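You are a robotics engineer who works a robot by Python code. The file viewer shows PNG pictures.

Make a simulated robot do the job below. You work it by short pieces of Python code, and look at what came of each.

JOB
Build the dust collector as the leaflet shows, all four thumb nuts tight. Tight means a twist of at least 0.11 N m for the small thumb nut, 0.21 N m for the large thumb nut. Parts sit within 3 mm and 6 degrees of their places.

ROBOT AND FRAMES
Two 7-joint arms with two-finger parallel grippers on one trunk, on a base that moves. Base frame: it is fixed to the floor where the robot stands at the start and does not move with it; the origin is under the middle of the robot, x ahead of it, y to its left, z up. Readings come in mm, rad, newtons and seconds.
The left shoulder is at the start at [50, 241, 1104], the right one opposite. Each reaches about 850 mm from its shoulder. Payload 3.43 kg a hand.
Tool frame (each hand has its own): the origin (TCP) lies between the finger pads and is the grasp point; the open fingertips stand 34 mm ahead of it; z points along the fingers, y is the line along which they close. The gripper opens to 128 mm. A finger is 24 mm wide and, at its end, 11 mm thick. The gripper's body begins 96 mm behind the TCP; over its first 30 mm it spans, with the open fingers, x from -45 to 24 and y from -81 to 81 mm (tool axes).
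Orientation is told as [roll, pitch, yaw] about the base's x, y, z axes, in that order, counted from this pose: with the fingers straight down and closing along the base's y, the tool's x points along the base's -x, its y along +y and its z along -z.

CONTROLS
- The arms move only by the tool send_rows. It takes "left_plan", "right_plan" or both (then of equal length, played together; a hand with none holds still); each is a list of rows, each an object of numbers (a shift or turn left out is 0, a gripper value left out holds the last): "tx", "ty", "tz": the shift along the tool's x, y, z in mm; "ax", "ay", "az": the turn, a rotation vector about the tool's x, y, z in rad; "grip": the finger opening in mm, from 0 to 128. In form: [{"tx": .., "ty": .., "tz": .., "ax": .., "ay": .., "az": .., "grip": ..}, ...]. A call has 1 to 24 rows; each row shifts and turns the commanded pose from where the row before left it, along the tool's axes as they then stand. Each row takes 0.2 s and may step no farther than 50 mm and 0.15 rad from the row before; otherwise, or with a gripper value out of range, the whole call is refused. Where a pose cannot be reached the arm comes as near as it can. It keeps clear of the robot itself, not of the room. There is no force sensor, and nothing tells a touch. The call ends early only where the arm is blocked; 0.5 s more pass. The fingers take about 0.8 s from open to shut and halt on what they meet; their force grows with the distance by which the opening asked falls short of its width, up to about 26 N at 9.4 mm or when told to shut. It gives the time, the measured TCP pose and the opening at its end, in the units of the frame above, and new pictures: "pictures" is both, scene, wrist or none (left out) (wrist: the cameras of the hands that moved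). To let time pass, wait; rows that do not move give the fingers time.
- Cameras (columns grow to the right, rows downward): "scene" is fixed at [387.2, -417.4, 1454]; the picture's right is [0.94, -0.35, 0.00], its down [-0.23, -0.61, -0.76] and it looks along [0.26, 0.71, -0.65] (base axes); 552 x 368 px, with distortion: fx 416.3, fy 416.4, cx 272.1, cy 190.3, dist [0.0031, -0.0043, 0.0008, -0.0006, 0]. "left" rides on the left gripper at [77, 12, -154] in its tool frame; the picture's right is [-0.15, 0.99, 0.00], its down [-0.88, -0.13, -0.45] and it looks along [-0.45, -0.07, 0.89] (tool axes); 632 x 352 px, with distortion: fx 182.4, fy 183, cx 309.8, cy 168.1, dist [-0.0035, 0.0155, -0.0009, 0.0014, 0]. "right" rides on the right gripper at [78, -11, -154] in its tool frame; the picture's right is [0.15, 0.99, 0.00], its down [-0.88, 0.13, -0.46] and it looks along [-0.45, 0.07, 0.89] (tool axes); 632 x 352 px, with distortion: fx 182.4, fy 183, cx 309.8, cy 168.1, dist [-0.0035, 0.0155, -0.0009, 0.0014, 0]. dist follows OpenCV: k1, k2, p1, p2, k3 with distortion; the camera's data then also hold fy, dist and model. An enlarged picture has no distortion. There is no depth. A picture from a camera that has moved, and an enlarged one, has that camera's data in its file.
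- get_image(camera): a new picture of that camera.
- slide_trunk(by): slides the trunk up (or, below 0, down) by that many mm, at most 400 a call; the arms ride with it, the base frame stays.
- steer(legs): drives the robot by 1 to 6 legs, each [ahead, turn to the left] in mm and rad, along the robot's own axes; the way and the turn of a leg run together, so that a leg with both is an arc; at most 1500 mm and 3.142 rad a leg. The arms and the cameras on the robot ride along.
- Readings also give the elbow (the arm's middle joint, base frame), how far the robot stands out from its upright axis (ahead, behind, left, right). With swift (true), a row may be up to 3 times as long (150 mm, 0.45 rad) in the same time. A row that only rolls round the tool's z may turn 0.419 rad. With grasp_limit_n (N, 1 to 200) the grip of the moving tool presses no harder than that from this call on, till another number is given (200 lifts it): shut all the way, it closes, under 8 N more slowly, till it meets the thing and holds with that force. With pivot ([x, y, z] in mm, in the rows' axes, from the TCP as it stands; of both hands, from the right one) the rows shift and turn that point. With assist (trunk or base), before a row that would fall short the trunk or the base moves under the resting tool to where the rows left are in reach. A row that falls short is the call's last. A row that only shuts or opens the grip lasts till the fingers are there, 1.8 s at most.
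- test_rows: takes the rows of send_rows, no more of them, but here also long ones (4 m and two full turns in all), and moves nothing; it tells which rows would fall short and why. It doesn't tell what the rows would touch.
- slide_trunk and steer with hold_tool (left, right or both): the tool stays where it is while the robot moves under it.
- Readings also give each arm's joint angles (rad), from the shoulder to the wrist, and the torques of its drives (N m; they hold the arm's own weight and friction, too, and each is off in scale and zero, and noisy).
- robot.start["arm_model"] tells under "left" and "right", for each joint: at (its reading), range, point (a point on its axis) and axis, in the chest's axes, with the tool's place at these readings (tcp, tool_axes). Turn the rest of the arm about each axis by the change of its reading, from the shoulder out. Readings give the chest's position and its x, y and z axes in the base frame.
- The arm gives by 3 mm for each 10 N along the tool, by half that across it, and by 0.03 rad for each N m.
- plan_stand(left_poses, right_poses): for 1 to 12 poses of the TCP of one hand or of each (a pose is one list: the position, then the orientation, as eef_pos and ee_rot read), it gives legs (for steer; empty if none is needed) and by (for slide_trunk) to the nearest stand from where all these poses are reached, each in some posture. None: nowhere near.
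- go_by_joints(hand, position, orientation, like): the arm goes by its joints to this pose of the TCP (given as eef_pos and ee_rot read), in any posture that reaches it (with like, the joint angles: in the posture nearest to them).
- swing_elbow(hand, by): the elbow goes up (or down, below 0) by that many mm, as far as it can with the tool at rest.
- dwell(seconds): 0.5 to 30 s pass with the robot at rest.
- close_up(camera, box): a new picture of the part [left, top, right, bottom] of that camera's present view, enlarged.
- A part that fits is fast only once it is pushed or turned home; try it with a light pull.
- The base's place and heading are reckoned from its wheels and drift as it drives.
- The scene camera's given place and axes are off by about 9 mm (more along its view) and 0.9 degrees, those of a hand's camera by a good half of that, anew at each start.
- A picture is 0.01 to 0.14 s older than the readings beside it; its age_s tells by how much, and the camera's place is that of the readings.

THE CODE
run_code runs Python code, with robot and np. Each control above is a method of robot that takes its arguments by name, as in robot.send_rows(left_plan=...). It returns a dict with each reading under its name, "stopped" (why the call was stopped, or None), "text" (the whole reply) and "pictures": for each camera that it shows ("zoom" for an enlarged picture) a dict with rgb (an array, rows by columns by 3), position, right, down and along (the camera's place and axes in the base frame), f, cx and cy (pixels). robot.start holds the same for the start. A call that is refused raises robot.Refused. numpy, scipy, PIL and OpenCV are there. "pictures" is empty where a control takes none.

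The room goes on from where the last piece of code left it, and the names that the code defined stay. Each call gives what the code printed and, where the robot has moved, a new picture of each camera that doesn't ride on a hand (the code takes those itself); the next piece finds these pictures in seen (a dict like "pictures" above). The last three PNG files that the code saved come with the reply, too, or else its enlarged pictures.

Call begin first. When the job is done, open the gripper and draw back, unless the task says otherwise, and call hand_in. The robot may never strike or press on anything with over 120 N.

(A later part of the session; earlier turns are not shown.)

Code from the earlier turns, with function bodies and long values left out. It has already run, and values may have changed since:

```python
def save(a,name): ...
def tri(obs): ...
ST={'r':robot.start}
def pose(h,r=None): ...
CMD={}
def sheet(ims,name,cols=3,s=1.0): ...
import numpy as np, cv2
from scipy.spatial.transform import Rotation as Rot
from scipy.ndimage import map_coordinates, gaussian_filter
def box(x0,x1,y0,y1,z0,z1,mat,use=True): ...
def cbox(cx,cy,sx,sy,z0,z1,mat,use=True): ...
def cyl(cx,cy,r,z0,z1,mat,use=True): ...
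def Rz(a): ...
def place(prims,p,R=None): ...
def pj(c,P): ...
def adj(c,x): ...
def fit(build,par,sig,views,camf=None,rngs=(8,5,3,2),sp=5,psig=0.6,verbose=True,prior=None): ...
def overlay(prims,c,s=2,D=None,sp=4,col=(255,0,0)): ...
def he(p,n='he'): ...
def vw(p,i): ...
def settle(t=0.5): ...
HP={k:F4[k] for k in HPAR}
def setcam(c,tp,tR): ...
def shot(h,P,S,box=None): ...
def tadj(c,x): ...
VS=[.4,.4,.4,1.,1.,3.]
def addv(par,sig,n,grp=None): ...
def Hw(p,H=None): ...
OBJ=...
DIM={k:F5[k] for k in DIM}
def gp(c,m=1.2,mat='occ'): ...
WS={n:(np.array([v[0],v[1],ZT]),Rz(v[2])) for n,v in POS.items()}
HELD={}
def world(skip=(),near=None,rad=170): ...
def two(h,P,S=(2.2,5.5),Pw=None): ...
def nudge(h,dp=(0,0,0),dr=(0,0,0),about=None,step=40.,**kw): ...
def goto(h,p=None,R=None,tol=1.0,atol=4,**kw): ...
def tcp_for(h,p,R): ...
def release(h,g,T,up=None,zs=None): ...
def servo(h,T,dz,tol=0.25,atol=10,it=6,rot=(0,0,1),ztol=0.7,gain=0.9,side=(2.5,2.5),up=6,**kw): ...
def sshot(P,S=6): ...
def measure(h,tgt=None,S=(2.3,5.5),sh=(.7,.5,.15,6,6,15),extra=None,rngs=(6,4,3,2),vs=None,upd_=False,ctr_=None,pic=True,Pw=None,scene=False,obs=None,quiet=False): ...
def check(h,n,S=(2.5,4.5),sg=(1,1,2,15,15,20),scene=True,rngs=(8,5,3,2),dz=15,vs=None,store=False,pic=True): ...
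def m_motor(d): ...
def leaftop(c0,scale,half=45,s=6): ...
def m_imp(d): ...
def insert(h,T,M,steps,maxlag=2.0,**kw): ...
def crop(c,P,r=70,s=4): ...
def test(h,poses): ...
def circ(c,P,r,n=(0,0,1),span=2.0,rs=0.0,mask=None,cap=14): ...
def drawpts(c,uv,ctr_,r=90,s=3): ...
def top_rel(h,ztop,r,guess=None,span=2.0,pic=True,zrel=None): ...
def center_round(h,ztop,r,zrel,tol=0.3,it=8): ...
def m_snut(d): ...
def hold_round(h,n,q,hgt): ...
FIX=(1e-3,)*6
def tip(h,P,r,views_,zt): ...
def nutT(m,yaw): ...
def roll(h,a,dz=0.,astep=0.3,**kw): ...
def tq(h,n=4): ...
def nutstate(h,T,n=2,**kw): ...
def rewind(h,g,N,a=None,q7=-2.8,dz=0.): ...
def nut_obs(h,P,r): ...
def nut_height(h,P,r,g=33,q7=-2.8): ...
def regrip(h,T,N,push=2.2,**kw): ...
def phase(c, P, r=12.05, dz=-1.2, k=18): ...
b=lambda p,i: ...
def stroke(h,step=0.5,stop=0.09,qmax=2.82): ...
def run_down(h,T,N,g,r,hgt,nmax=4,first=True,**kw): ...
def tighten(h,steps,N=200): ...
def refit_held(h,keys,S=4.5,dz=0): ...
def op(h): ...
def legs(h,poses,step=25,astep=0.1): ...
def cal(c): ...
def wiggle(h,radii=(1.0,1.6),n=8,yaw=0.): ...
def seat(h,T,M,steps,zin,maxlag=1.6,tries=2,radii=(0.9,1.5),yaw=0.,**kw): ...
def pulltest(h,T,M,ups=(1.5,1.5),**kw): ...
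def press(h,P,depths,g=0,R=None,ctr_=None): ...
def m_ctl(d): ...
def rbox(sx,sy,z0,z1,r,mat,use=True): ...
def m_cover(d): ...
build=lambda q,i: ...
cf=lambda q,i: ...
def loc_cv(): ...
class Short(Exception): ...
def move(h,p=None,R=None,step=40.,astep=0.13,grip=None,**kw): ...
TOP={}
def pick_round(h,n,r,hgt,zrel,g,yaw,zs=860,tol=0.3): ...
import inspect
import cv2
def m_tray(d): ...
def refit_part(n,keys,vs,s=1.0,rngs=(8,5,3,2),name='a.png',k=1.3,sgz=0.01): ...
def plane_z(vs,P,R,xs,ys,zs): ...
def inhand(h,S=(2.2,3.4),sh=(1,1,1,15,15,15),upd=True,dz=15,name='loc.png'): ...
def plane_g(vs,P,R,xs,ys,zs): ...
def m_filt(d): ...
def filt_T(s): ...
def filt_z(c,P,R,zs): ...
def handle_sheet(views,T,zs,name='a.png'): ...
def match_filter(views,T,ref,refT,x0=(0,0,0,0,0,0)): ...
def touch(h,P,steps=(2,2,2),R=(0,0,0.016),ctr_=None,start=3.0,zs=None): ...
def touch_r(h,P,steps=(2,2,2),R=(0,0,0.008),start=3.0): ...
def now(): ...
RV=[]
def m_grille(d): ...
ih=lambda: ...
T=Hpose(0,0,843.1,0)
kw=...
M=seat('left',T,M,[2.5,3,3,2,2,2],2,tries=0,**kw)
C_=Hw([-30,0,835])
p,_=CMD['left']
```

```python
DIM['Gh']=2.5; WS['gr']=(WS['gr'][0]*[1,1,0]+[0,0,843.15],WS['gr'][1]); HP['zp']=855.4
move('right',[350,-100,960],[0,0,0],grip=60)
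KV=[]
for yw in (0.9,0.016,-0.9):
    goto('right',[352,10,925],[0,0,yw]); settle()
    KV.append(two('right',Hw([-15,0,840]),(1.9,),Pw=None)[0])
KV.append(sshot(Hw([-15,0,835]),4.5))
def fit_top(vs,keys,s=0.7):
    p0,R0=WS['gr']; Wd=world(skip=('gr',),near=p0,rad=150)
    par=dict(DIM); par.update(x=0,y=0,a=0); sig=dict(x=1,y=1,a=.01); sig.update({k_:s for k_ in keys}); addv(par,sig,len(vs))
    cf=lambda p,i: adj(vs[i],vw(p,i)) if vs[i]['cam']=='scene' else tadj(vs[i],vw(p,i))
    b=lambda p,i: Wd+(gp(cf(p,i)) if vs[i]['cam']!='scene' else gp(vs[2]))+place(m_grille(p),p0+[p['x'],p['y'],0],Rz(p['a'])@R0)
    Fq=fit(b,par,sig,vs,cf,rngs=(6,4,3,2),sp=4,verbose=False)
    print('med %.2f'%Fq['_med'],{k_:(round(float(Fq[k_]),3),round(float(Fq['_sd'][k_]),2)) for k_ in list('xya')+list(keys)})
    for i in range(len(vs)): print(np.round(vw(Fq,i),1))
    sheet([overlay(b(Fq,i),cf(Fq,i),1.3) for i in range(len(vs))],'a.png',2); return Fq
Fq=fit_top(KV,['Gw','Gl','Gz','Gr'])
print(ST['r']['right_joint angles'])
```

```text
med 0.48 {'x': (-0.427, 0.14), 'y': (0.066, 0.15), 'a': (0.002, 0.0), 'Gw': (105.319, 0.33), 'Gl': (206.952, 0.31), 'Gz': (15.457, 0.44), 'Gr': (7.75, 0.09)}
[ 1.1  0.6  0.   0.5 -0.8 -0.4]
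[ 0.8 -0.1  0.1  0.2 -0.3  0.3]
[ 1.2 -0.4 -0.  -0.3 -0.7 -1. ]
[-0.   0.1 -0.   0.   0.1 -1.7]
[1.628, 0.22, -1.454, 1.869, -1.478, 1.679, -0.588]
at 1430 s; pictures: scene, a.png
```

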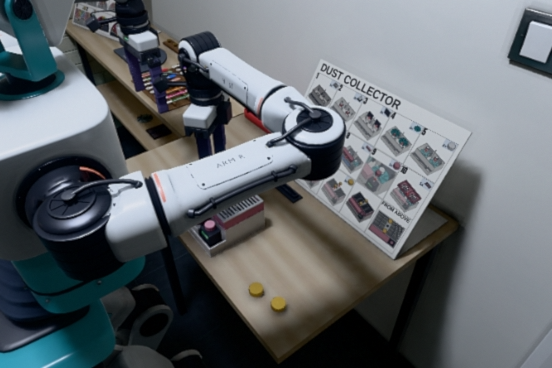

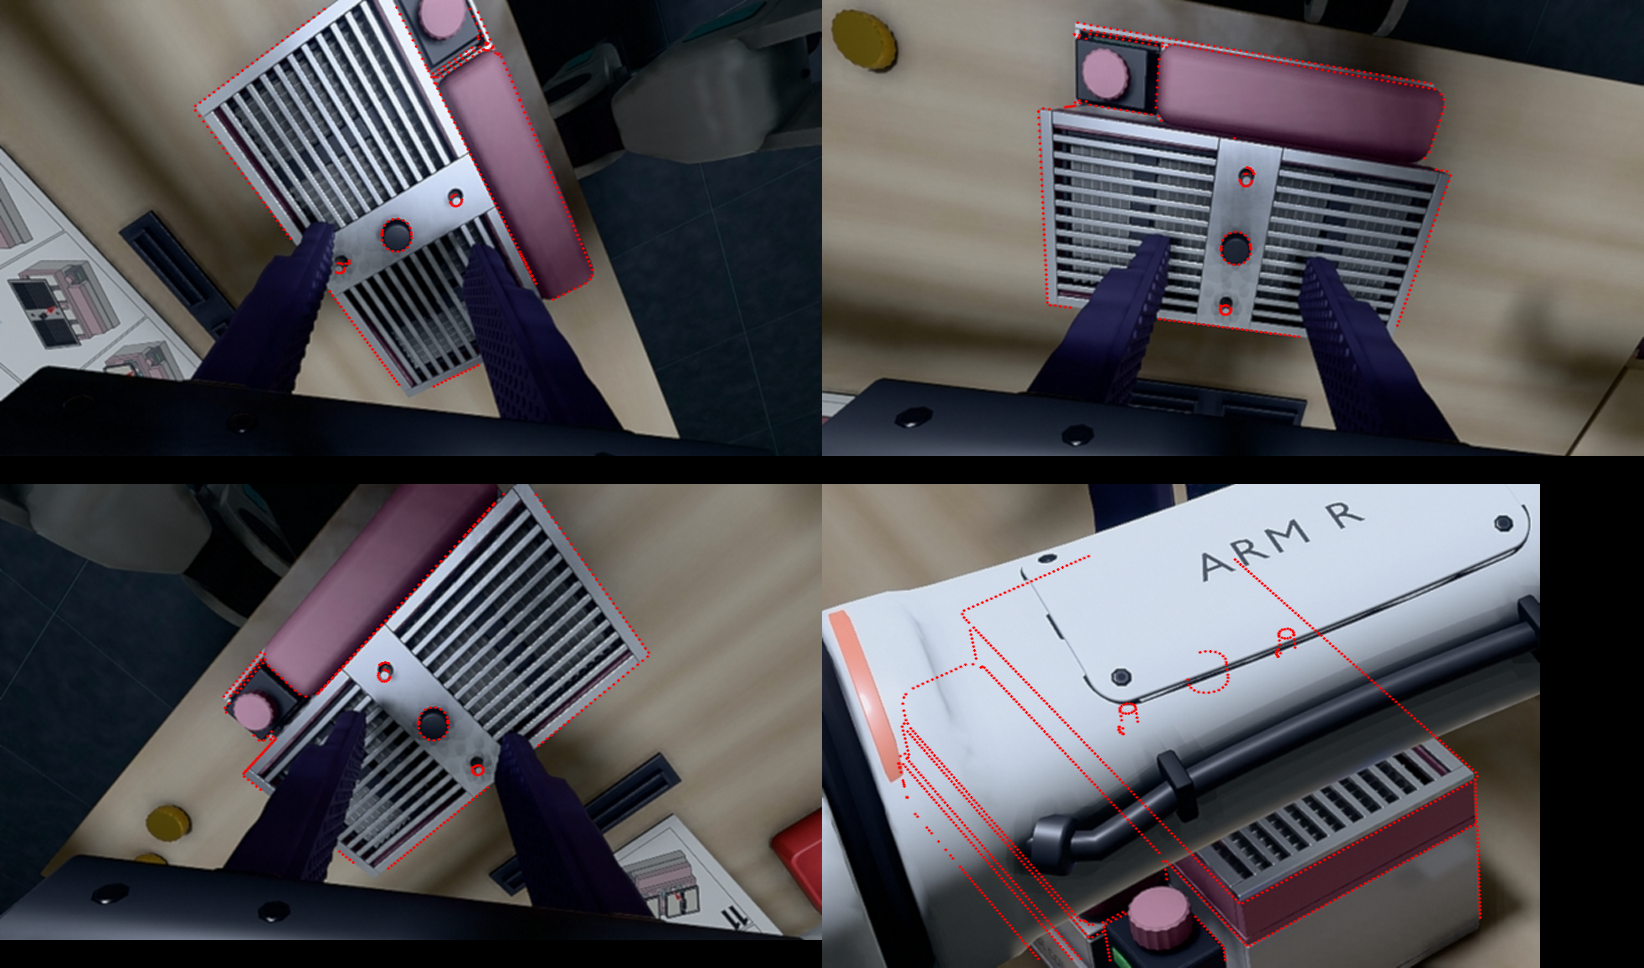

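```python
DIM.update({k:float(Fq[k]) for k in ('Gw','Gl','Gz','Gr')}); p0,R0=WS['gr']; WS['gr']=(p0+[Fq['x'],Fq['y'],0],Rz(Fq['a'])@R0)
PT={}
def tip2(h,P,r,yaws,zt):
    obs=[];pics=[]
    for yw in yaws:
        goto(h,[P[0],P[1],zt],[0,0,yw],astep=0.14); settle()
        M=measure(h,None,S=(1.9,6),sh=FIX,ctr_=P,Pw=Hw([-15,0,835]),pic=False); c=M['vs'][1]
        C,r_,sc,uv=circ(c,P,r,span=1.2); print(C,'score %.2f'%sc); obs.append((c,pj(c,C)[0])); pics.append(drawpts(c,uv[::6],pj(c,C)[0],40,4))
    Q,e=tri(obs); print('tip',Q,e,'model',P); return Q,pics
pics=[]
for s in (1,-1):
    PT[s],pc=tip2('right',Hw([s*36,0,855.9]),2.0,[-0.85,0.016,0.88] if s==1 else [0.88,0.016,-0.85],902); pics+=pc
sheet(pics,'s.png',3)
```

```text
med 0.44 d [0.7, -0.1, -0.2, -0.0, -1.0, -2.3]
[391.09  11.01 855.9 ] score 1.93
med 0.43 d [1.2, -0.3, 0.1, 0.0, -0.8, 0.5]
[391.06  11.14 855.9 ] score 1.86
med 0.52 d [1.0, 0.0, -0.0, 1.9, -1.3, 0.4]
[390.99  11.16 855.9 ] score 1.73
tip [390.97  11.09 856.19] [0.04, 0.03, 0.03] model [390.6   10.49 855.9 ]
med 0.38 d [1.1, -0.9, -0.3, -0.1, 0.6, 0.3]
[319.     9.85 855.9 ] score 1.85
med 0.43 d [0.5, -0.7, -0.7, 1.2, -0.7, -0.9]
[319.04   9.71 855.9 ] score 2.05
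med 0.41 d [-0.0, -0.0, -1.3, -1.1, 0.5, -2.1]
[319.11   9.69 855.9 ] score 1.78
tip [318.97   9.74 856.18] [0.04, 0.05, 0.06] model [318.61   9.36 855.9 ]
at 1447 s; pictures: scene, s.png
```

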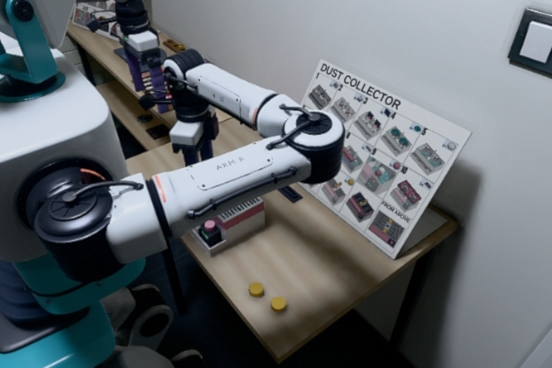

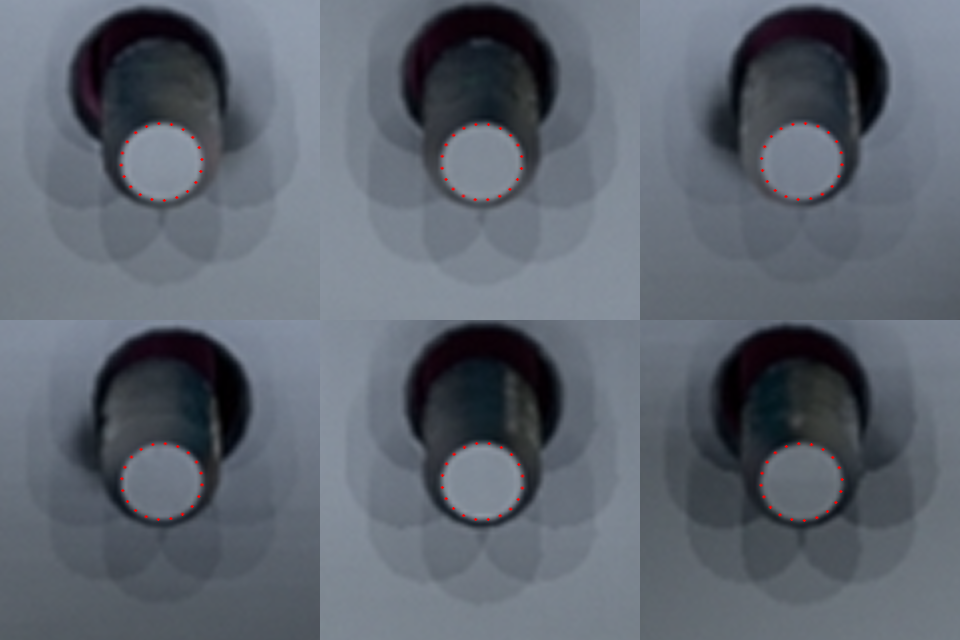

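```python
p,R=CMD['right']; move('right',[p[0],p[1],930]); move('right',[300,-200,930],[0,0,0.86],grip=42)
pick_round('right','N1',13.5,14.5,22.5,42,0.86,zs=870)
print(HELD)
```

```text
[ 289.41 -224.17  775.6 ] [ -0.52   0.19 -41.35] 0.5823858380317688
top in tool [ 1.06  0.34 21.68] score 0.56
top in tool [ 0.18  0.15 21.93] score 0.55
[ 0.07 -0.47 21.94] 28.2
{'right': ['N1', array([ 0.07, -0.47, 36.44]), array([[-1.,  0.,  0.],
       [ 0.,  1.,  0.],
       [ 0.,  0., -1.]])]}
at 1458 s; pictures: scene, loc.png
```

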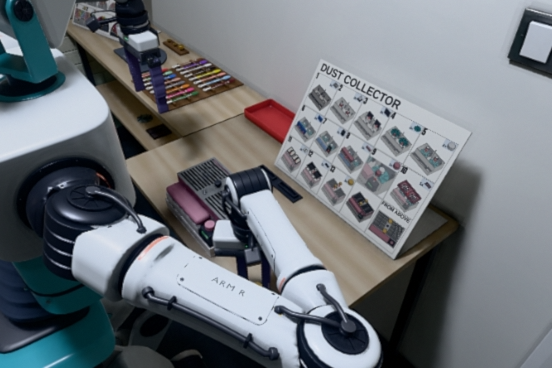

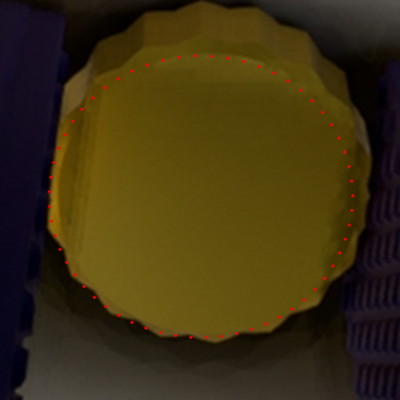

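```python
def nut_view(h,zrel,name='a.png'):
    tp,tR=pose(h); c=shot(h,tp+tR@[0,0,zrel],6); tp,tR=c['tp'],c['tR']
    xs=np.arange(-22,22,.05); X,Y=np.meshgrid(xs,xs,indexing='ij'); Q=tp+np.c_[-X.ravel(),Y.ravel(),np.full(X.size,zrel)]@tR.T; uv=pj(c,Q)
    im=np.dstack([map_coordinates(c['rgb'][:,:,k].astype(np.float32),[uv[:,1],uv[:,0]],order=3,mode='nearest').reshape(X.shape) for k in range(3)])
    im=np.clip(im/np.percentile(im,99.5)*255,0,255).astype(np.uint8).copy()
    for r_ in (13,14.6):
        for t in np.arange(0,6.28,.1): cv2.circle(im,(int(round(440+r_*20*np.cos(t))),int(round(440+r_*20*np.sin(t)))),1,(255,0,0),-1)
    return c,im
c0,im0=nut_view('right',21.94)
nudge('right',[0,0,25],step=5); settle(); print(op('right'))
c1,im1=nut_view('right',21.94)
save(np.hstack([im0,im1]),'a.png')
for c in(c0,c1):
    for r_ in (12.6,13.0,13.4):
        C,rr,sc,uv=circ(c,c['tp']+c['tR']@[0,0.1,21.94],r_,n=-c['tR'][:,2],span=0.6,rs=0.2,mask=gp(c,0.3),cap=4); print(c['tR'].T@(C-c['tp']),'r %.2f sc %.2f'%(rr,sc))
```

```text
28.2
[-0.78 -0.21 21.94] r 12.98 sc 1.11
[-0.27  0.17 21.94] r 13.46 sc 1.20
[ 0.11  0.46 21.94] r 13.79 sc 1.46
[-0.79 -0.09 21.94] r 12.99 sc 0.90
[-0.13 -0.46 21.94] r 13.51 sc 1.05
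[ 0.18  0.37 21.94] r 13.68 sc 1.19
at 1459 s; pictures: scene, a.png
```

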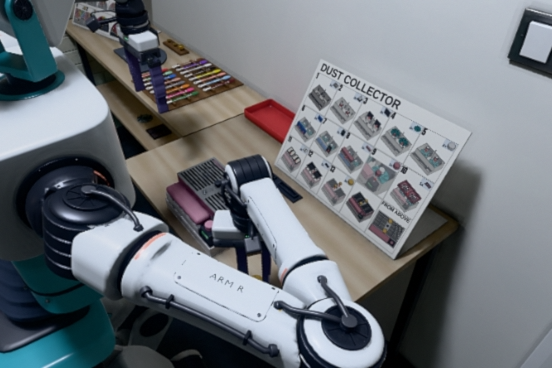

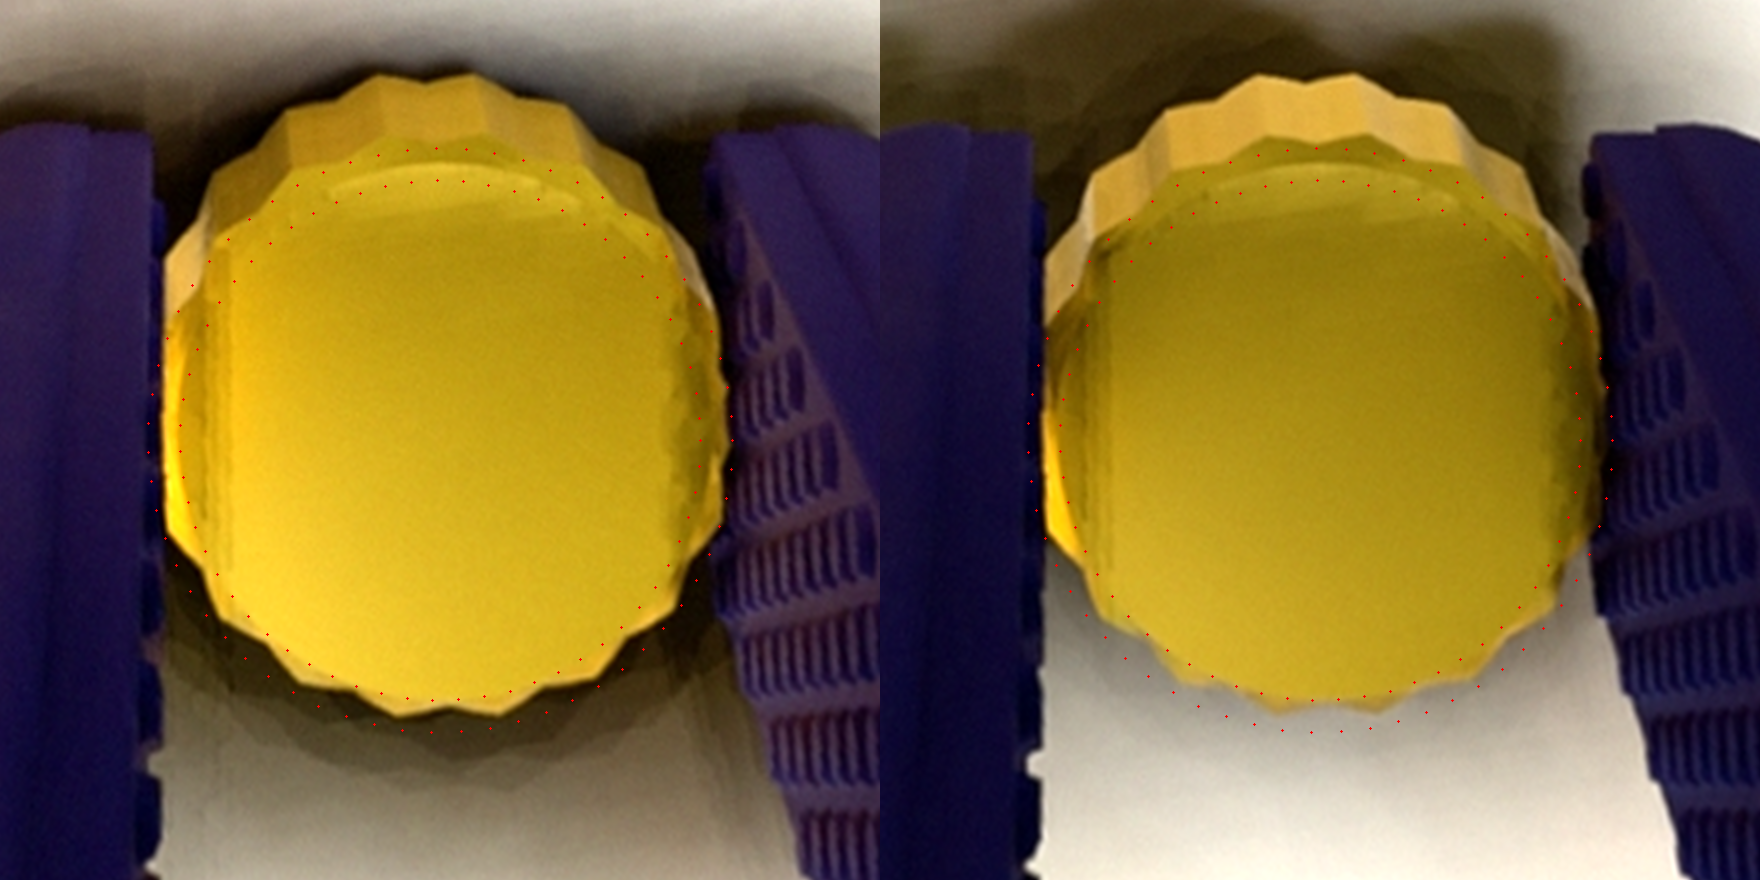

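```python
HELD['right'][1]=np.array([0.35,0.19,36.44])
Y0=0.016; TH=0.84
T=(np.r_[PT[1][:2],845.65],Rz(Y0+TH)); tp,tR=tcp_for('right',*T); print(tp)
p,R=CMD['right']; zs=915
ok=legs('right',[([p[0],p[1],870],R),([p[0],p[1],zs],R),([350,-100,zs],tR),([tp[0],tp[1],zs],tR),([tp[0],tp[1],tp[2]+18],tR)],step=15); settle()
kw=dict(S=(1.9,3.2),sh=FIX,ctr_=Hw([10,0,845]),Pw=Hw([-15,0,835]))
M=measure('right',T,**kw)
M=servo('right',T,13.0,tol=0.25,atol=12,gain=0.65,ztol=0.8,rot=(1,1,1),M=M,it=8,**kw); print(M['ok'],ST['r']['right_joint angles'])
c1,im1=nut_view('right',21.94); save(im1,'a.png')
```

```text
[391.34  11.23 882.09]
med 0.58 d [1.1, -0.4, -0.2, 1.7, -2.2, 7.0] inhand [ 0.35  0.19 36.44] dh [0.0, 0.0, 0.0] OFF [ 1.91  0.71 17.03] mm [  3.  -3. -10.] mrad
med 0.52 d [0.7, 0.5, -0.4, 1.8, -1.7, 7.7] inhand [ 0.35  0.19 36.44] dh [0.0, 0.0, 0.0] OFF [-0.67 -0.48 12.27] mm [-3.  2.  3.] mrad
med 0.49 d [0.3, 0.2, -0.3, 1.8, -1.6, 8.4] inhand [ 0.35  0.19 36.44] dh [0.0, 0.0, 0.0] OFF [ 0.24  0.22 13.43] mm [-3.  3.  4.] mrad
True [1.504, 0.202, -1.426, 1.737, -1.607, 1.716, -2.482]
at 1472 s; pictures: scene, loc.png, a.png
```

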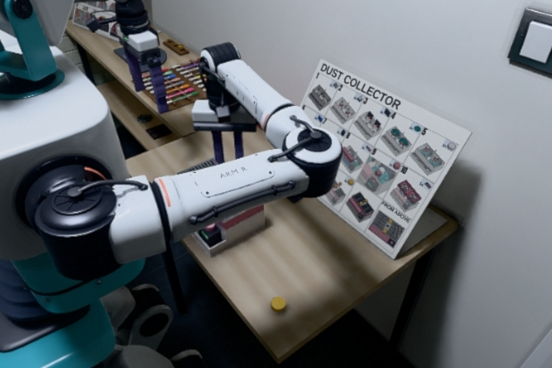

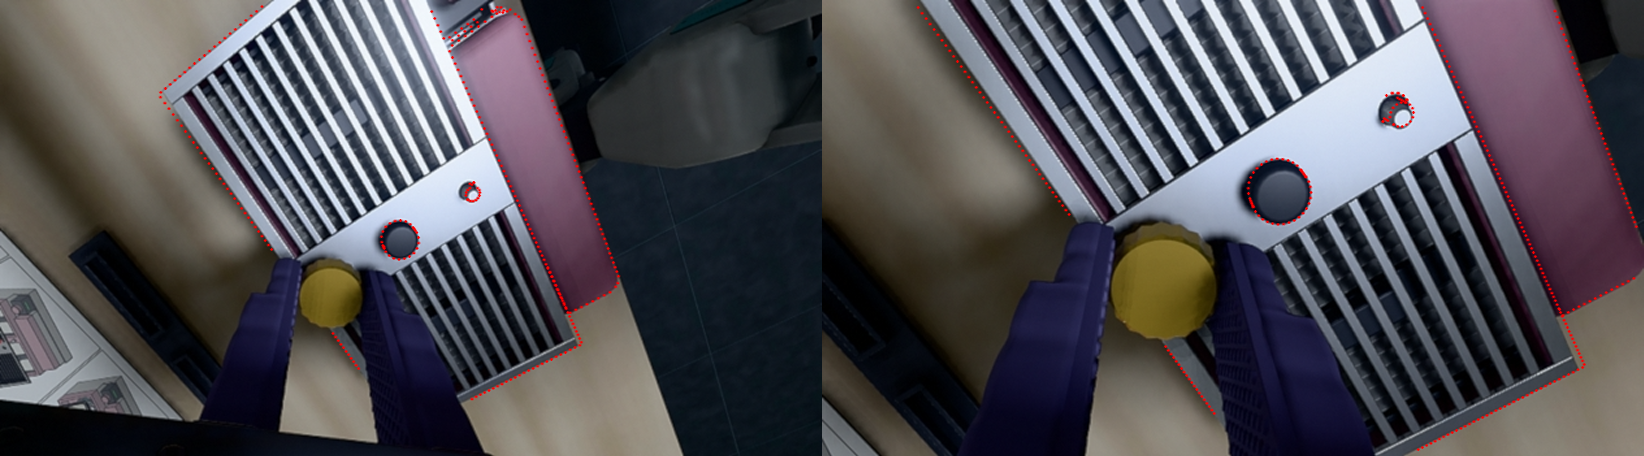

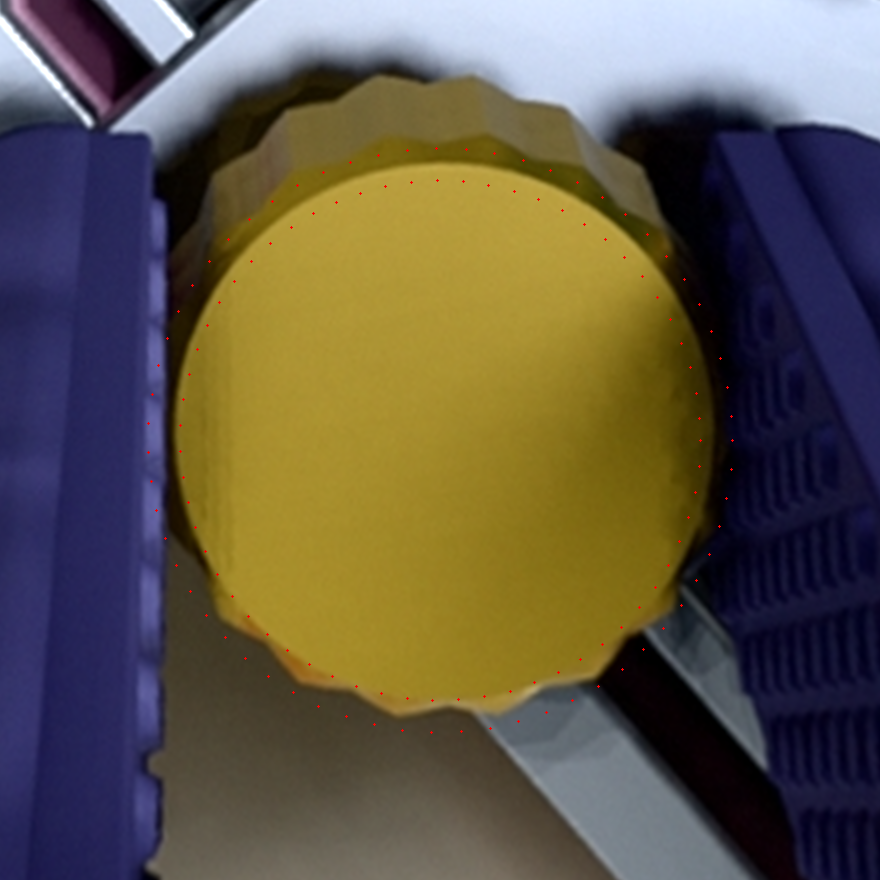

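```python
def orth(v,P,R,xs,ys,z):
    X,Y=np.meshgrid(xs,ys,indexing='ij'); Q=P+np.c_[X.ravel(),Y.ravel(),np.full(X.size,z)]@R.T; uv=pj(v,Q)
    return np.dstack([map_coordinates(v['rgb'][:,:,k].astype(np.float32),[uv[:,1],uv[:,0]],order=3,mode='constant').reshape(X.shape) for k in range(3)])
xs=np.arange(-56,56,.125); ys=np.arange(-107,107,.125)
im=orth(RV[0],np.array([571.76,242.17,761.5]),Rz(0.007),xs,ys,2.0)
im2=orth(M['raw'][0],WS['gr'][0],WS['gr'][1],xs,ys,2.5)
for a_ in (im,im2):
    for x in range(-50,51,10): a_[int((x+56)*8),::16]=(255,0,0)
    for y in range(-100,101,10): a_[::16,int((y+107)*8)]=(255,0,0)
save(np.clip(im,0,255).astype(np.uint8),'a.png'); save(np.clip(im2,0,255).astype(np.uint8),'b.png')
```

```text
at 1472 s; pictures: a.png, b.png
```

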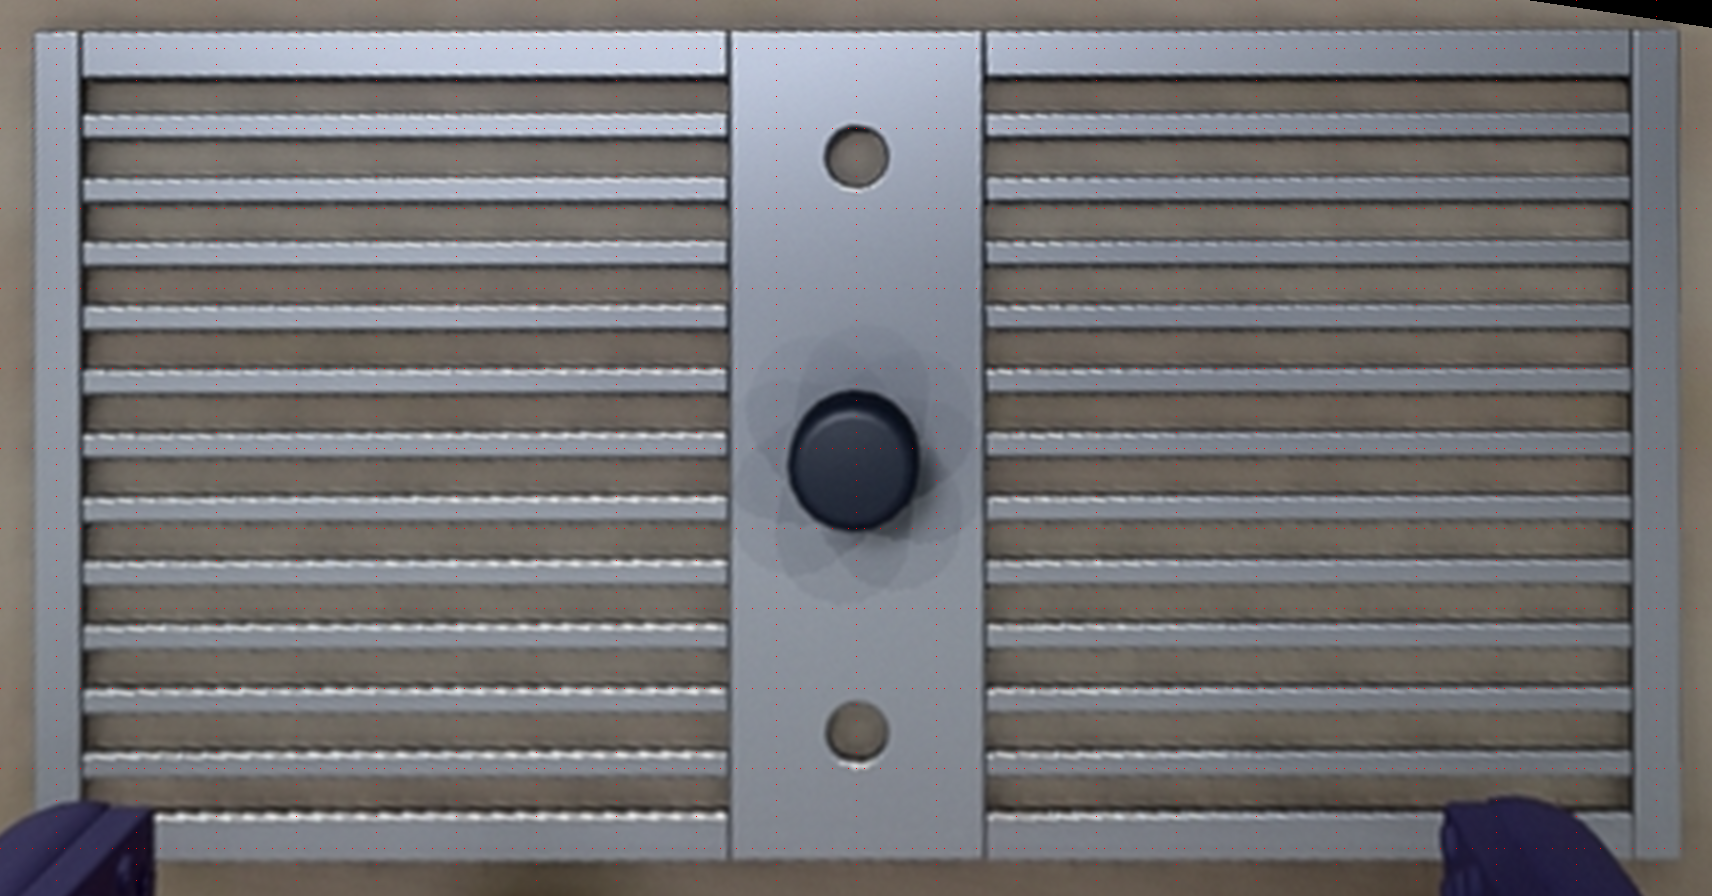

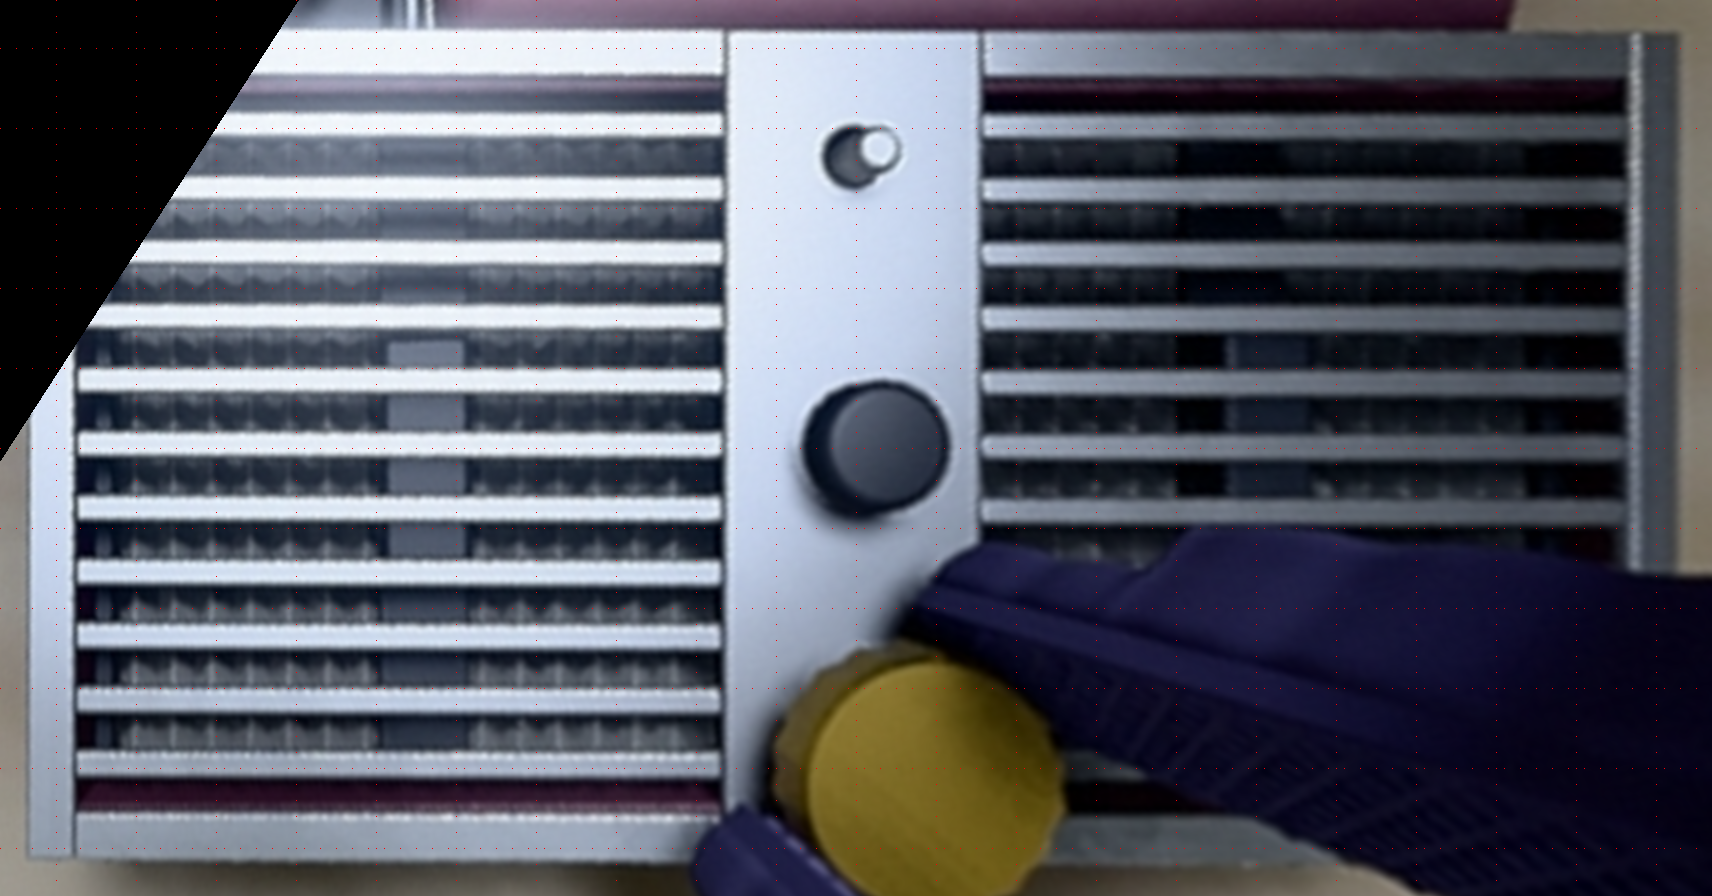

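```python
def slots(d):
    P=[cbox(0,0,103.6,205.6,0,2.5,'white',False),cyl(0,0,7.8,7.2,15.4,'occ',False)]
    e=[-45.8]+[v for x in range(-40,41,8) for v in (x-1.5,x+1.5)]+[45.8]
    for i in range(1,11):
        for s in(-1,1): P.append(box(e[2*i],e[2*i+1],min(s*16.2,s*96.6),max(s*16.2,s*96.6),2.4,2.52,'dark'))
    return P
GP=[WS['gr'][0].copy(),WS['gr'][1].copy()]; NUTS={}
def gmeas(h,T=None,S=(2.0,),P=None,extra_S=None,Pz=None,pic=True,quiet=False):
    P=Hw([0,0,845]) if P is None else P
    vs=two(h,P,S)
    if extra_S: vs+=[setcam(shot(h,q,extra_S),vs[0]['tp'],vs[0]['tR']) for q in Pz]
    nv=len(S); Wd=place(slots(DIM),*GP)+[cyl(q[0],q[1],3.3,845,857,'occ',False) for q in PT.values()]+[cyl(q[0],q[1],15.3,845.7,q[2]+.5,'occ',False) for q in NUTS.values()]
    par={'d%d'%j:0 for j in range(6)}; sig={'d%d'%j:VS[j]*1.5 for j in range(6)}; held=HELD.get(h)
    cf=lambda p,i: tadj(vs[i],he(p,'d'))
    def b(p,i):
        c=cf(p,0); Q=Wd+gp(c,2.0)
        if held: Q=Q+place([cyl(0,0,15.3,0,15,'occ',False)],c['tp']+c['tR']@held[1],c['tR']@held[2])
        return Q
    Fq=fit(b,par,sig,vs[:nv],cf,rngs=(4,3,2),sp=5,verbose=False); c=cf(Fq,0)
    out=dict(tp=c['tp'],tR=c['tR'],vs=[cf(Fq,i) for i in range(len(vs))],F=Fq,raw=vs)
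    s='med %.2f n %d d %s'%(Fq['_med'],sum(len(d[0]) for d in Fq['_D'] if d),np.round(he(Fq,'d'),1).tolist())
    if held:
        out['p']=c['tp']+c['tR']@held[1]; out['R']=c['tR']@held[2]
        if T is not None:
            out['e']=out['p']-T[0]; out['er']=Rot.from_matrix(out['R']@T[1].T).as_rotvec(); s+=' OFF %s mm %s mrad'%(out['e'],np.round(out['er']*1000,0))
    if not quiet: print(s)
    if pic: sheet([overlay(b(Fq,i),cf(Fq,i),1.4) for i in range(nv)],'loc.png',2)
    return out
M=gmeas('right',T,S=(2.0,3.0),extra_S=6,Pz=[PT[-1]]); print([round(float(M['F']['_sd']['d%d'%j]),2) for j in range(6)])
C,r_,sc,uv=circ(M['vs'][-1],PT[-1],2.0,span=1.2); print(C,sc,PT[-1])
```

```text
Traceback (most recent call last):
  File "code165", line 29, in <module>
    M=gmeas('right',T,S=(2.0,3.0),extra_S=6,Pz=[PT[-1]]); print([round(float(M['F']['_sd']['d%d'%j]),2) for j in range(6)])
  File "code165", line 19, in gmeas
    Fq=fit(b,par,sig,vs[:nv],cf,rngs=(4,3,2),sp=5,verbose=False); c=cf(Fq,0)
ValueError: not enough values to unpack (expected 6, got 5)
at 1472 s; pictures: 3126_zoom.png, 3127_zoom.png, 3128_zoom.png
```

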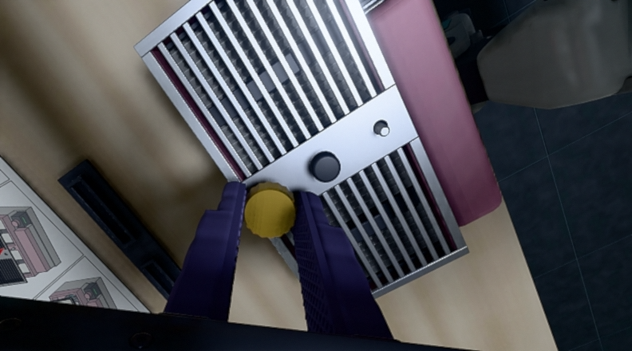

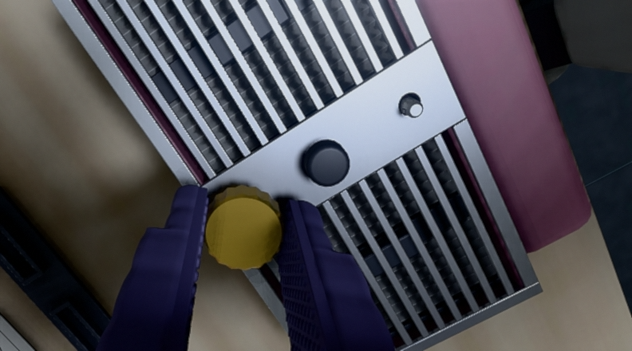

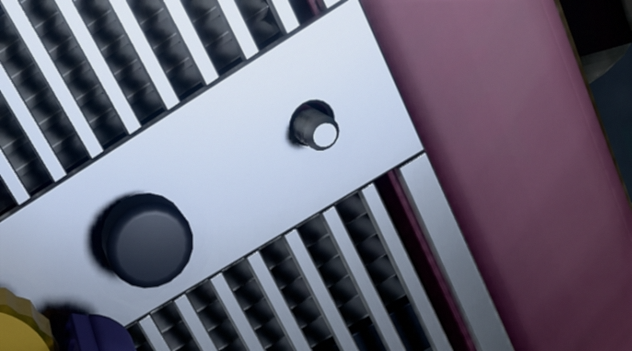

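```python
src=inspect.getsource(gmeas).replace("+[cyl(q[0],q[1],3.3,845,857,'occ',False) for q in PT.values()]+[cyl(q[0],q[1],15.3,845.7,q[2]+.5,'occ',False) for q in NUTS.values()]","+place([cyl(q[0],q[1],3.3,845,857,'occ',False) for q in PT.values()]+[cyl(q[0],q[1],15.3,845.7,q[2]+.5,'occ',False) for q in NUTS.values()],np.zeros(3),np.eye(3))")
exec(src)
M=gmeas('right',T,S=(2.0,3.0),extra_S=6,Pz=[PT[-1]]); print([round(float(M['F']['_sd']['d%d'%j]),2) for j in range(6)])
C,r_,sc,uv=circ(M['vs'][-1],PT[-1],2.0,span=1.2); print(C,sc,PT[-1])
```

```text
med 0.21 n 3413 d [0.3, 0.2, -0.3, 0.5, -0.5, -3.0] OFF [ 0.22  0.13 13.37] mm [-3.  4. 16.] mrad
[0.07, 0.09, 0.11, 1.12, 1.25, 0.19]
[318.89   9.26 856.18] 2.4164628982543945 [318.97   9.74 856.18]
at 1472 s; pictures: loc.png
```

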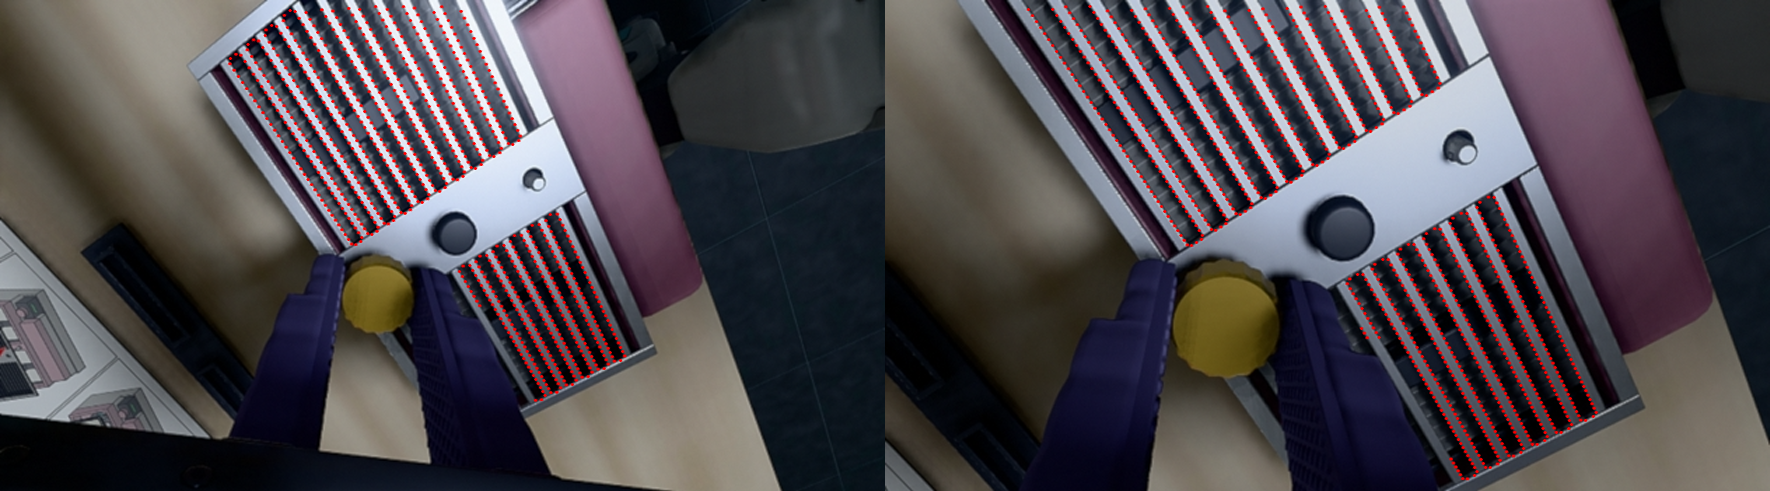

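```python
nudge('right',[0,0,16],step=6); obs={1:[],-1:[]}; pics=[]
for yw in (-0.7,0.016,Y0+TH):
    goto('right',[PT[1][0]+28*np.cos(yw),PT[1][1]+28*np.sin(yw),908],[0,0,yw],astep=0.14); settle()
    M=gmeas('right',None,S=(2.0,3.0),extra_S=6,Pz=[PT[1],PT[-1]],pic=False)
    for s,c in zip((1,-1),M['vs'][2:]):
        C,r_,sc,uv=circ(c,PT[s],2.0,span=1.2); print(s,C,'%.2f'%sc); obs[s].append((c,pj(c,C)[0])); pics.append(drawpts(c,uv[::6],pj(c,C)[0],35,4))
sheet(pics,'s.png',6)
PT2={}
for s in (1,-1):
    Q,e=tri(obs[s]); PT2[s]=Q; print(s,Q,e,PT[s])
print(np.linalg.norm(PT2[1]-PT2[-1]), op('right'))
```

```text
med 0.25 n 4717 d [-0.3, 0.7, -0.5, -1.5, 0.1, -3.9]
1 [391.06  10.6  856.19] 2.08
-1 [319.15   9.19 856.18] 2.48
med 0.30 n 5241 d [0.0, 0.5, -0.5, -0.3, -1.7, -6.2]
1 [390.98  11.75 856.19] 1.64
-1 [319.    10.24 856.18] 2.57
med 0.27 n 3807 d [0.4, 0.4, -0.6, -0.8, -1.4, -4.9]
1 [390.84  10.73 856.19] 2.32
-1 [318.96   9.28 856.18] 2.46
1 [390.83  10.99 856.94] [0.33, 0.71, 0.4] [390.97  11.09 856.19]
-1 [319.14   9.54 856.76] [0.31, 0.67, 0.37] [318.97   9.74 856.18]
71.70744150270733 28.2
at 1482 s; pictures: scene, s.png
```

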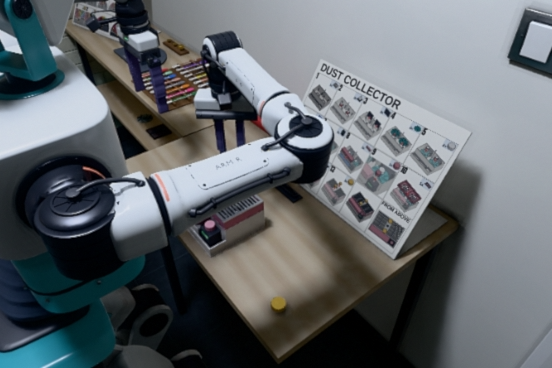

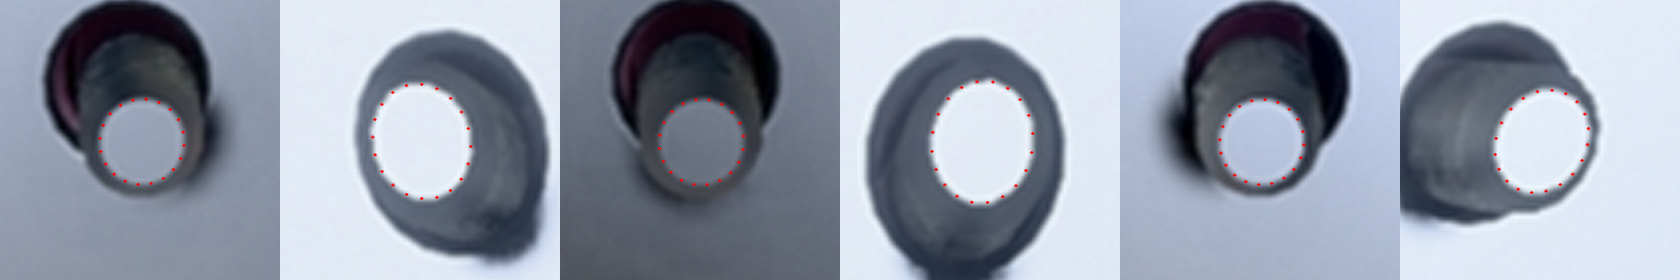

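```python
PT[1]=np.array([390.85,10.72,856.2]); PT[-1]=np.array([318.93,9.27,856.2])
measure0=measure
REF=dict(P=PT[-1],r=2.0)
def measure_g(h,T=None,quiet=False,pic=True,**k):
    M=gmeas(h,T,S=(2.0,3.0),extra_S=6,Pz=[REF['P']],pic=pic,quiet=True)
    C,r_,sc,uv=circ(M['vs'][-1],REF['P'],REF['r'],span=1.4); d=(REF['P']-C)*[1,1,0]; M['ref']=d; M['refsc']=sc
    if sc>1.2:
        for k_ in('tp','p','e'):
            if k_ in M: M[k_]=M[k_]+d
    if not quiet: print('med %.2f'%M['F']['_med'],'d',np.round(he(M['F'],'d'),1),'ref',d[:2],'%.1f'%sc,'OFF',M.get('e'),np.round(M['er']*1000) if 'er' in M else '')
    return M
measure=measure_g
T=(np.r_[PT[1][:2],845.65],Rz(Y0+TH)); tp,tR=tcp_for('right',*T)
move('right',[tp[0],tp[1],908],tR); goto('right',tp+[0,0,17],tR); settle()
M=servo('right',T,13.0,tol=0.25,atol=14,gain=0.65,ztol=0.8,rot=(1,1,1),it=8); print(M['ok'])
if M['ok']: M=seat('right',T,M,[2.5,2,2,2,2,2],0,tries=0)
```

```text
med 0.20 d [ 0.6 -0.3 -0.7 -0.2 -1.3 -5.1] ref [ 0.05 -0.08] 2.5 OFF [ 0.66 -0.75 16.25] [-1.  2. 10.]
med 0.21 d [ 1.2  0.6 -0.9  0.7 -1.3 -4.6] ref [ 0.04 -0.01] 2.6 OFF [ 0.6   0.17 12.77] [-1. -4. -2.]
med 0.21 d [ 1.2  0.6 -0.9  0.6 -1.3 -4.6] ref [ 0.05 -0.  ] 2.5 OFF [ 0.37 -0.13 12.48] [-0. -4. -2.]
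med 0.20 d [ 0.1 -0.1 -0.1  0.7 -0.5 -5.1] ref [ 0.05 -0.01] 2.6 OFF [-0.42  0.34 13.93] [ 0. -4. -2.]
med 0.21 d [ 0.4  0.2 -0.1  0.3 -0.9 -5.4] ref [ 0.03 -0.01] 2.5 OFF [-0.04 -1.17 13.45] [-0. -4. -2.]
med 0.21 d [-0.  -0.2 -0.7  0.5 -0.8 -4.5] ref [-0. -0.] 2.6 OFF [-0.11  0.6  12.3 ] [ 0. -4. -2.]
med 0.21 d [-0.3 -0.2 -0.4  0.6 -0.7 -5.2] ref [ 0.04 -0.02] 2.5 OFF [ 0.41 -0.36 13.25] [-0. -4. -2.]
med 0.21 d [-0.3 -0.2 -0.4  0.4 -0.6 -5.3] ref [ 0.03 -0.02] 2.5 OFF [ 0.12 -0.09 12.95] [-0. -4. -2.]
True
cmd 10.45 lag 0.76 off [-0.32  0.34 11.22] [-0. -5. -2.] med 0.21 28.2
cmd 8.45 lag 0.48 off [-0.27  0.26  8.93] [-0. -5. -2.] med 0.22 28.2
cmd 6.45 lag 0.19 off [-0.31  0.24  6.65] [ 0. -4. -2.] med 0.22 28.2
cmd 4.45 lag 0.12 off [ 0.03 -0.24  4.58] [-1. -4. -3.] med 0.23 28.2
cmd 2.45 lag 2.09 off [ 0.03 -0.22  4.55] [-1. -4. -2.] med 0.22 28.2
at 1507 s; pictures: scene, loc.png
```

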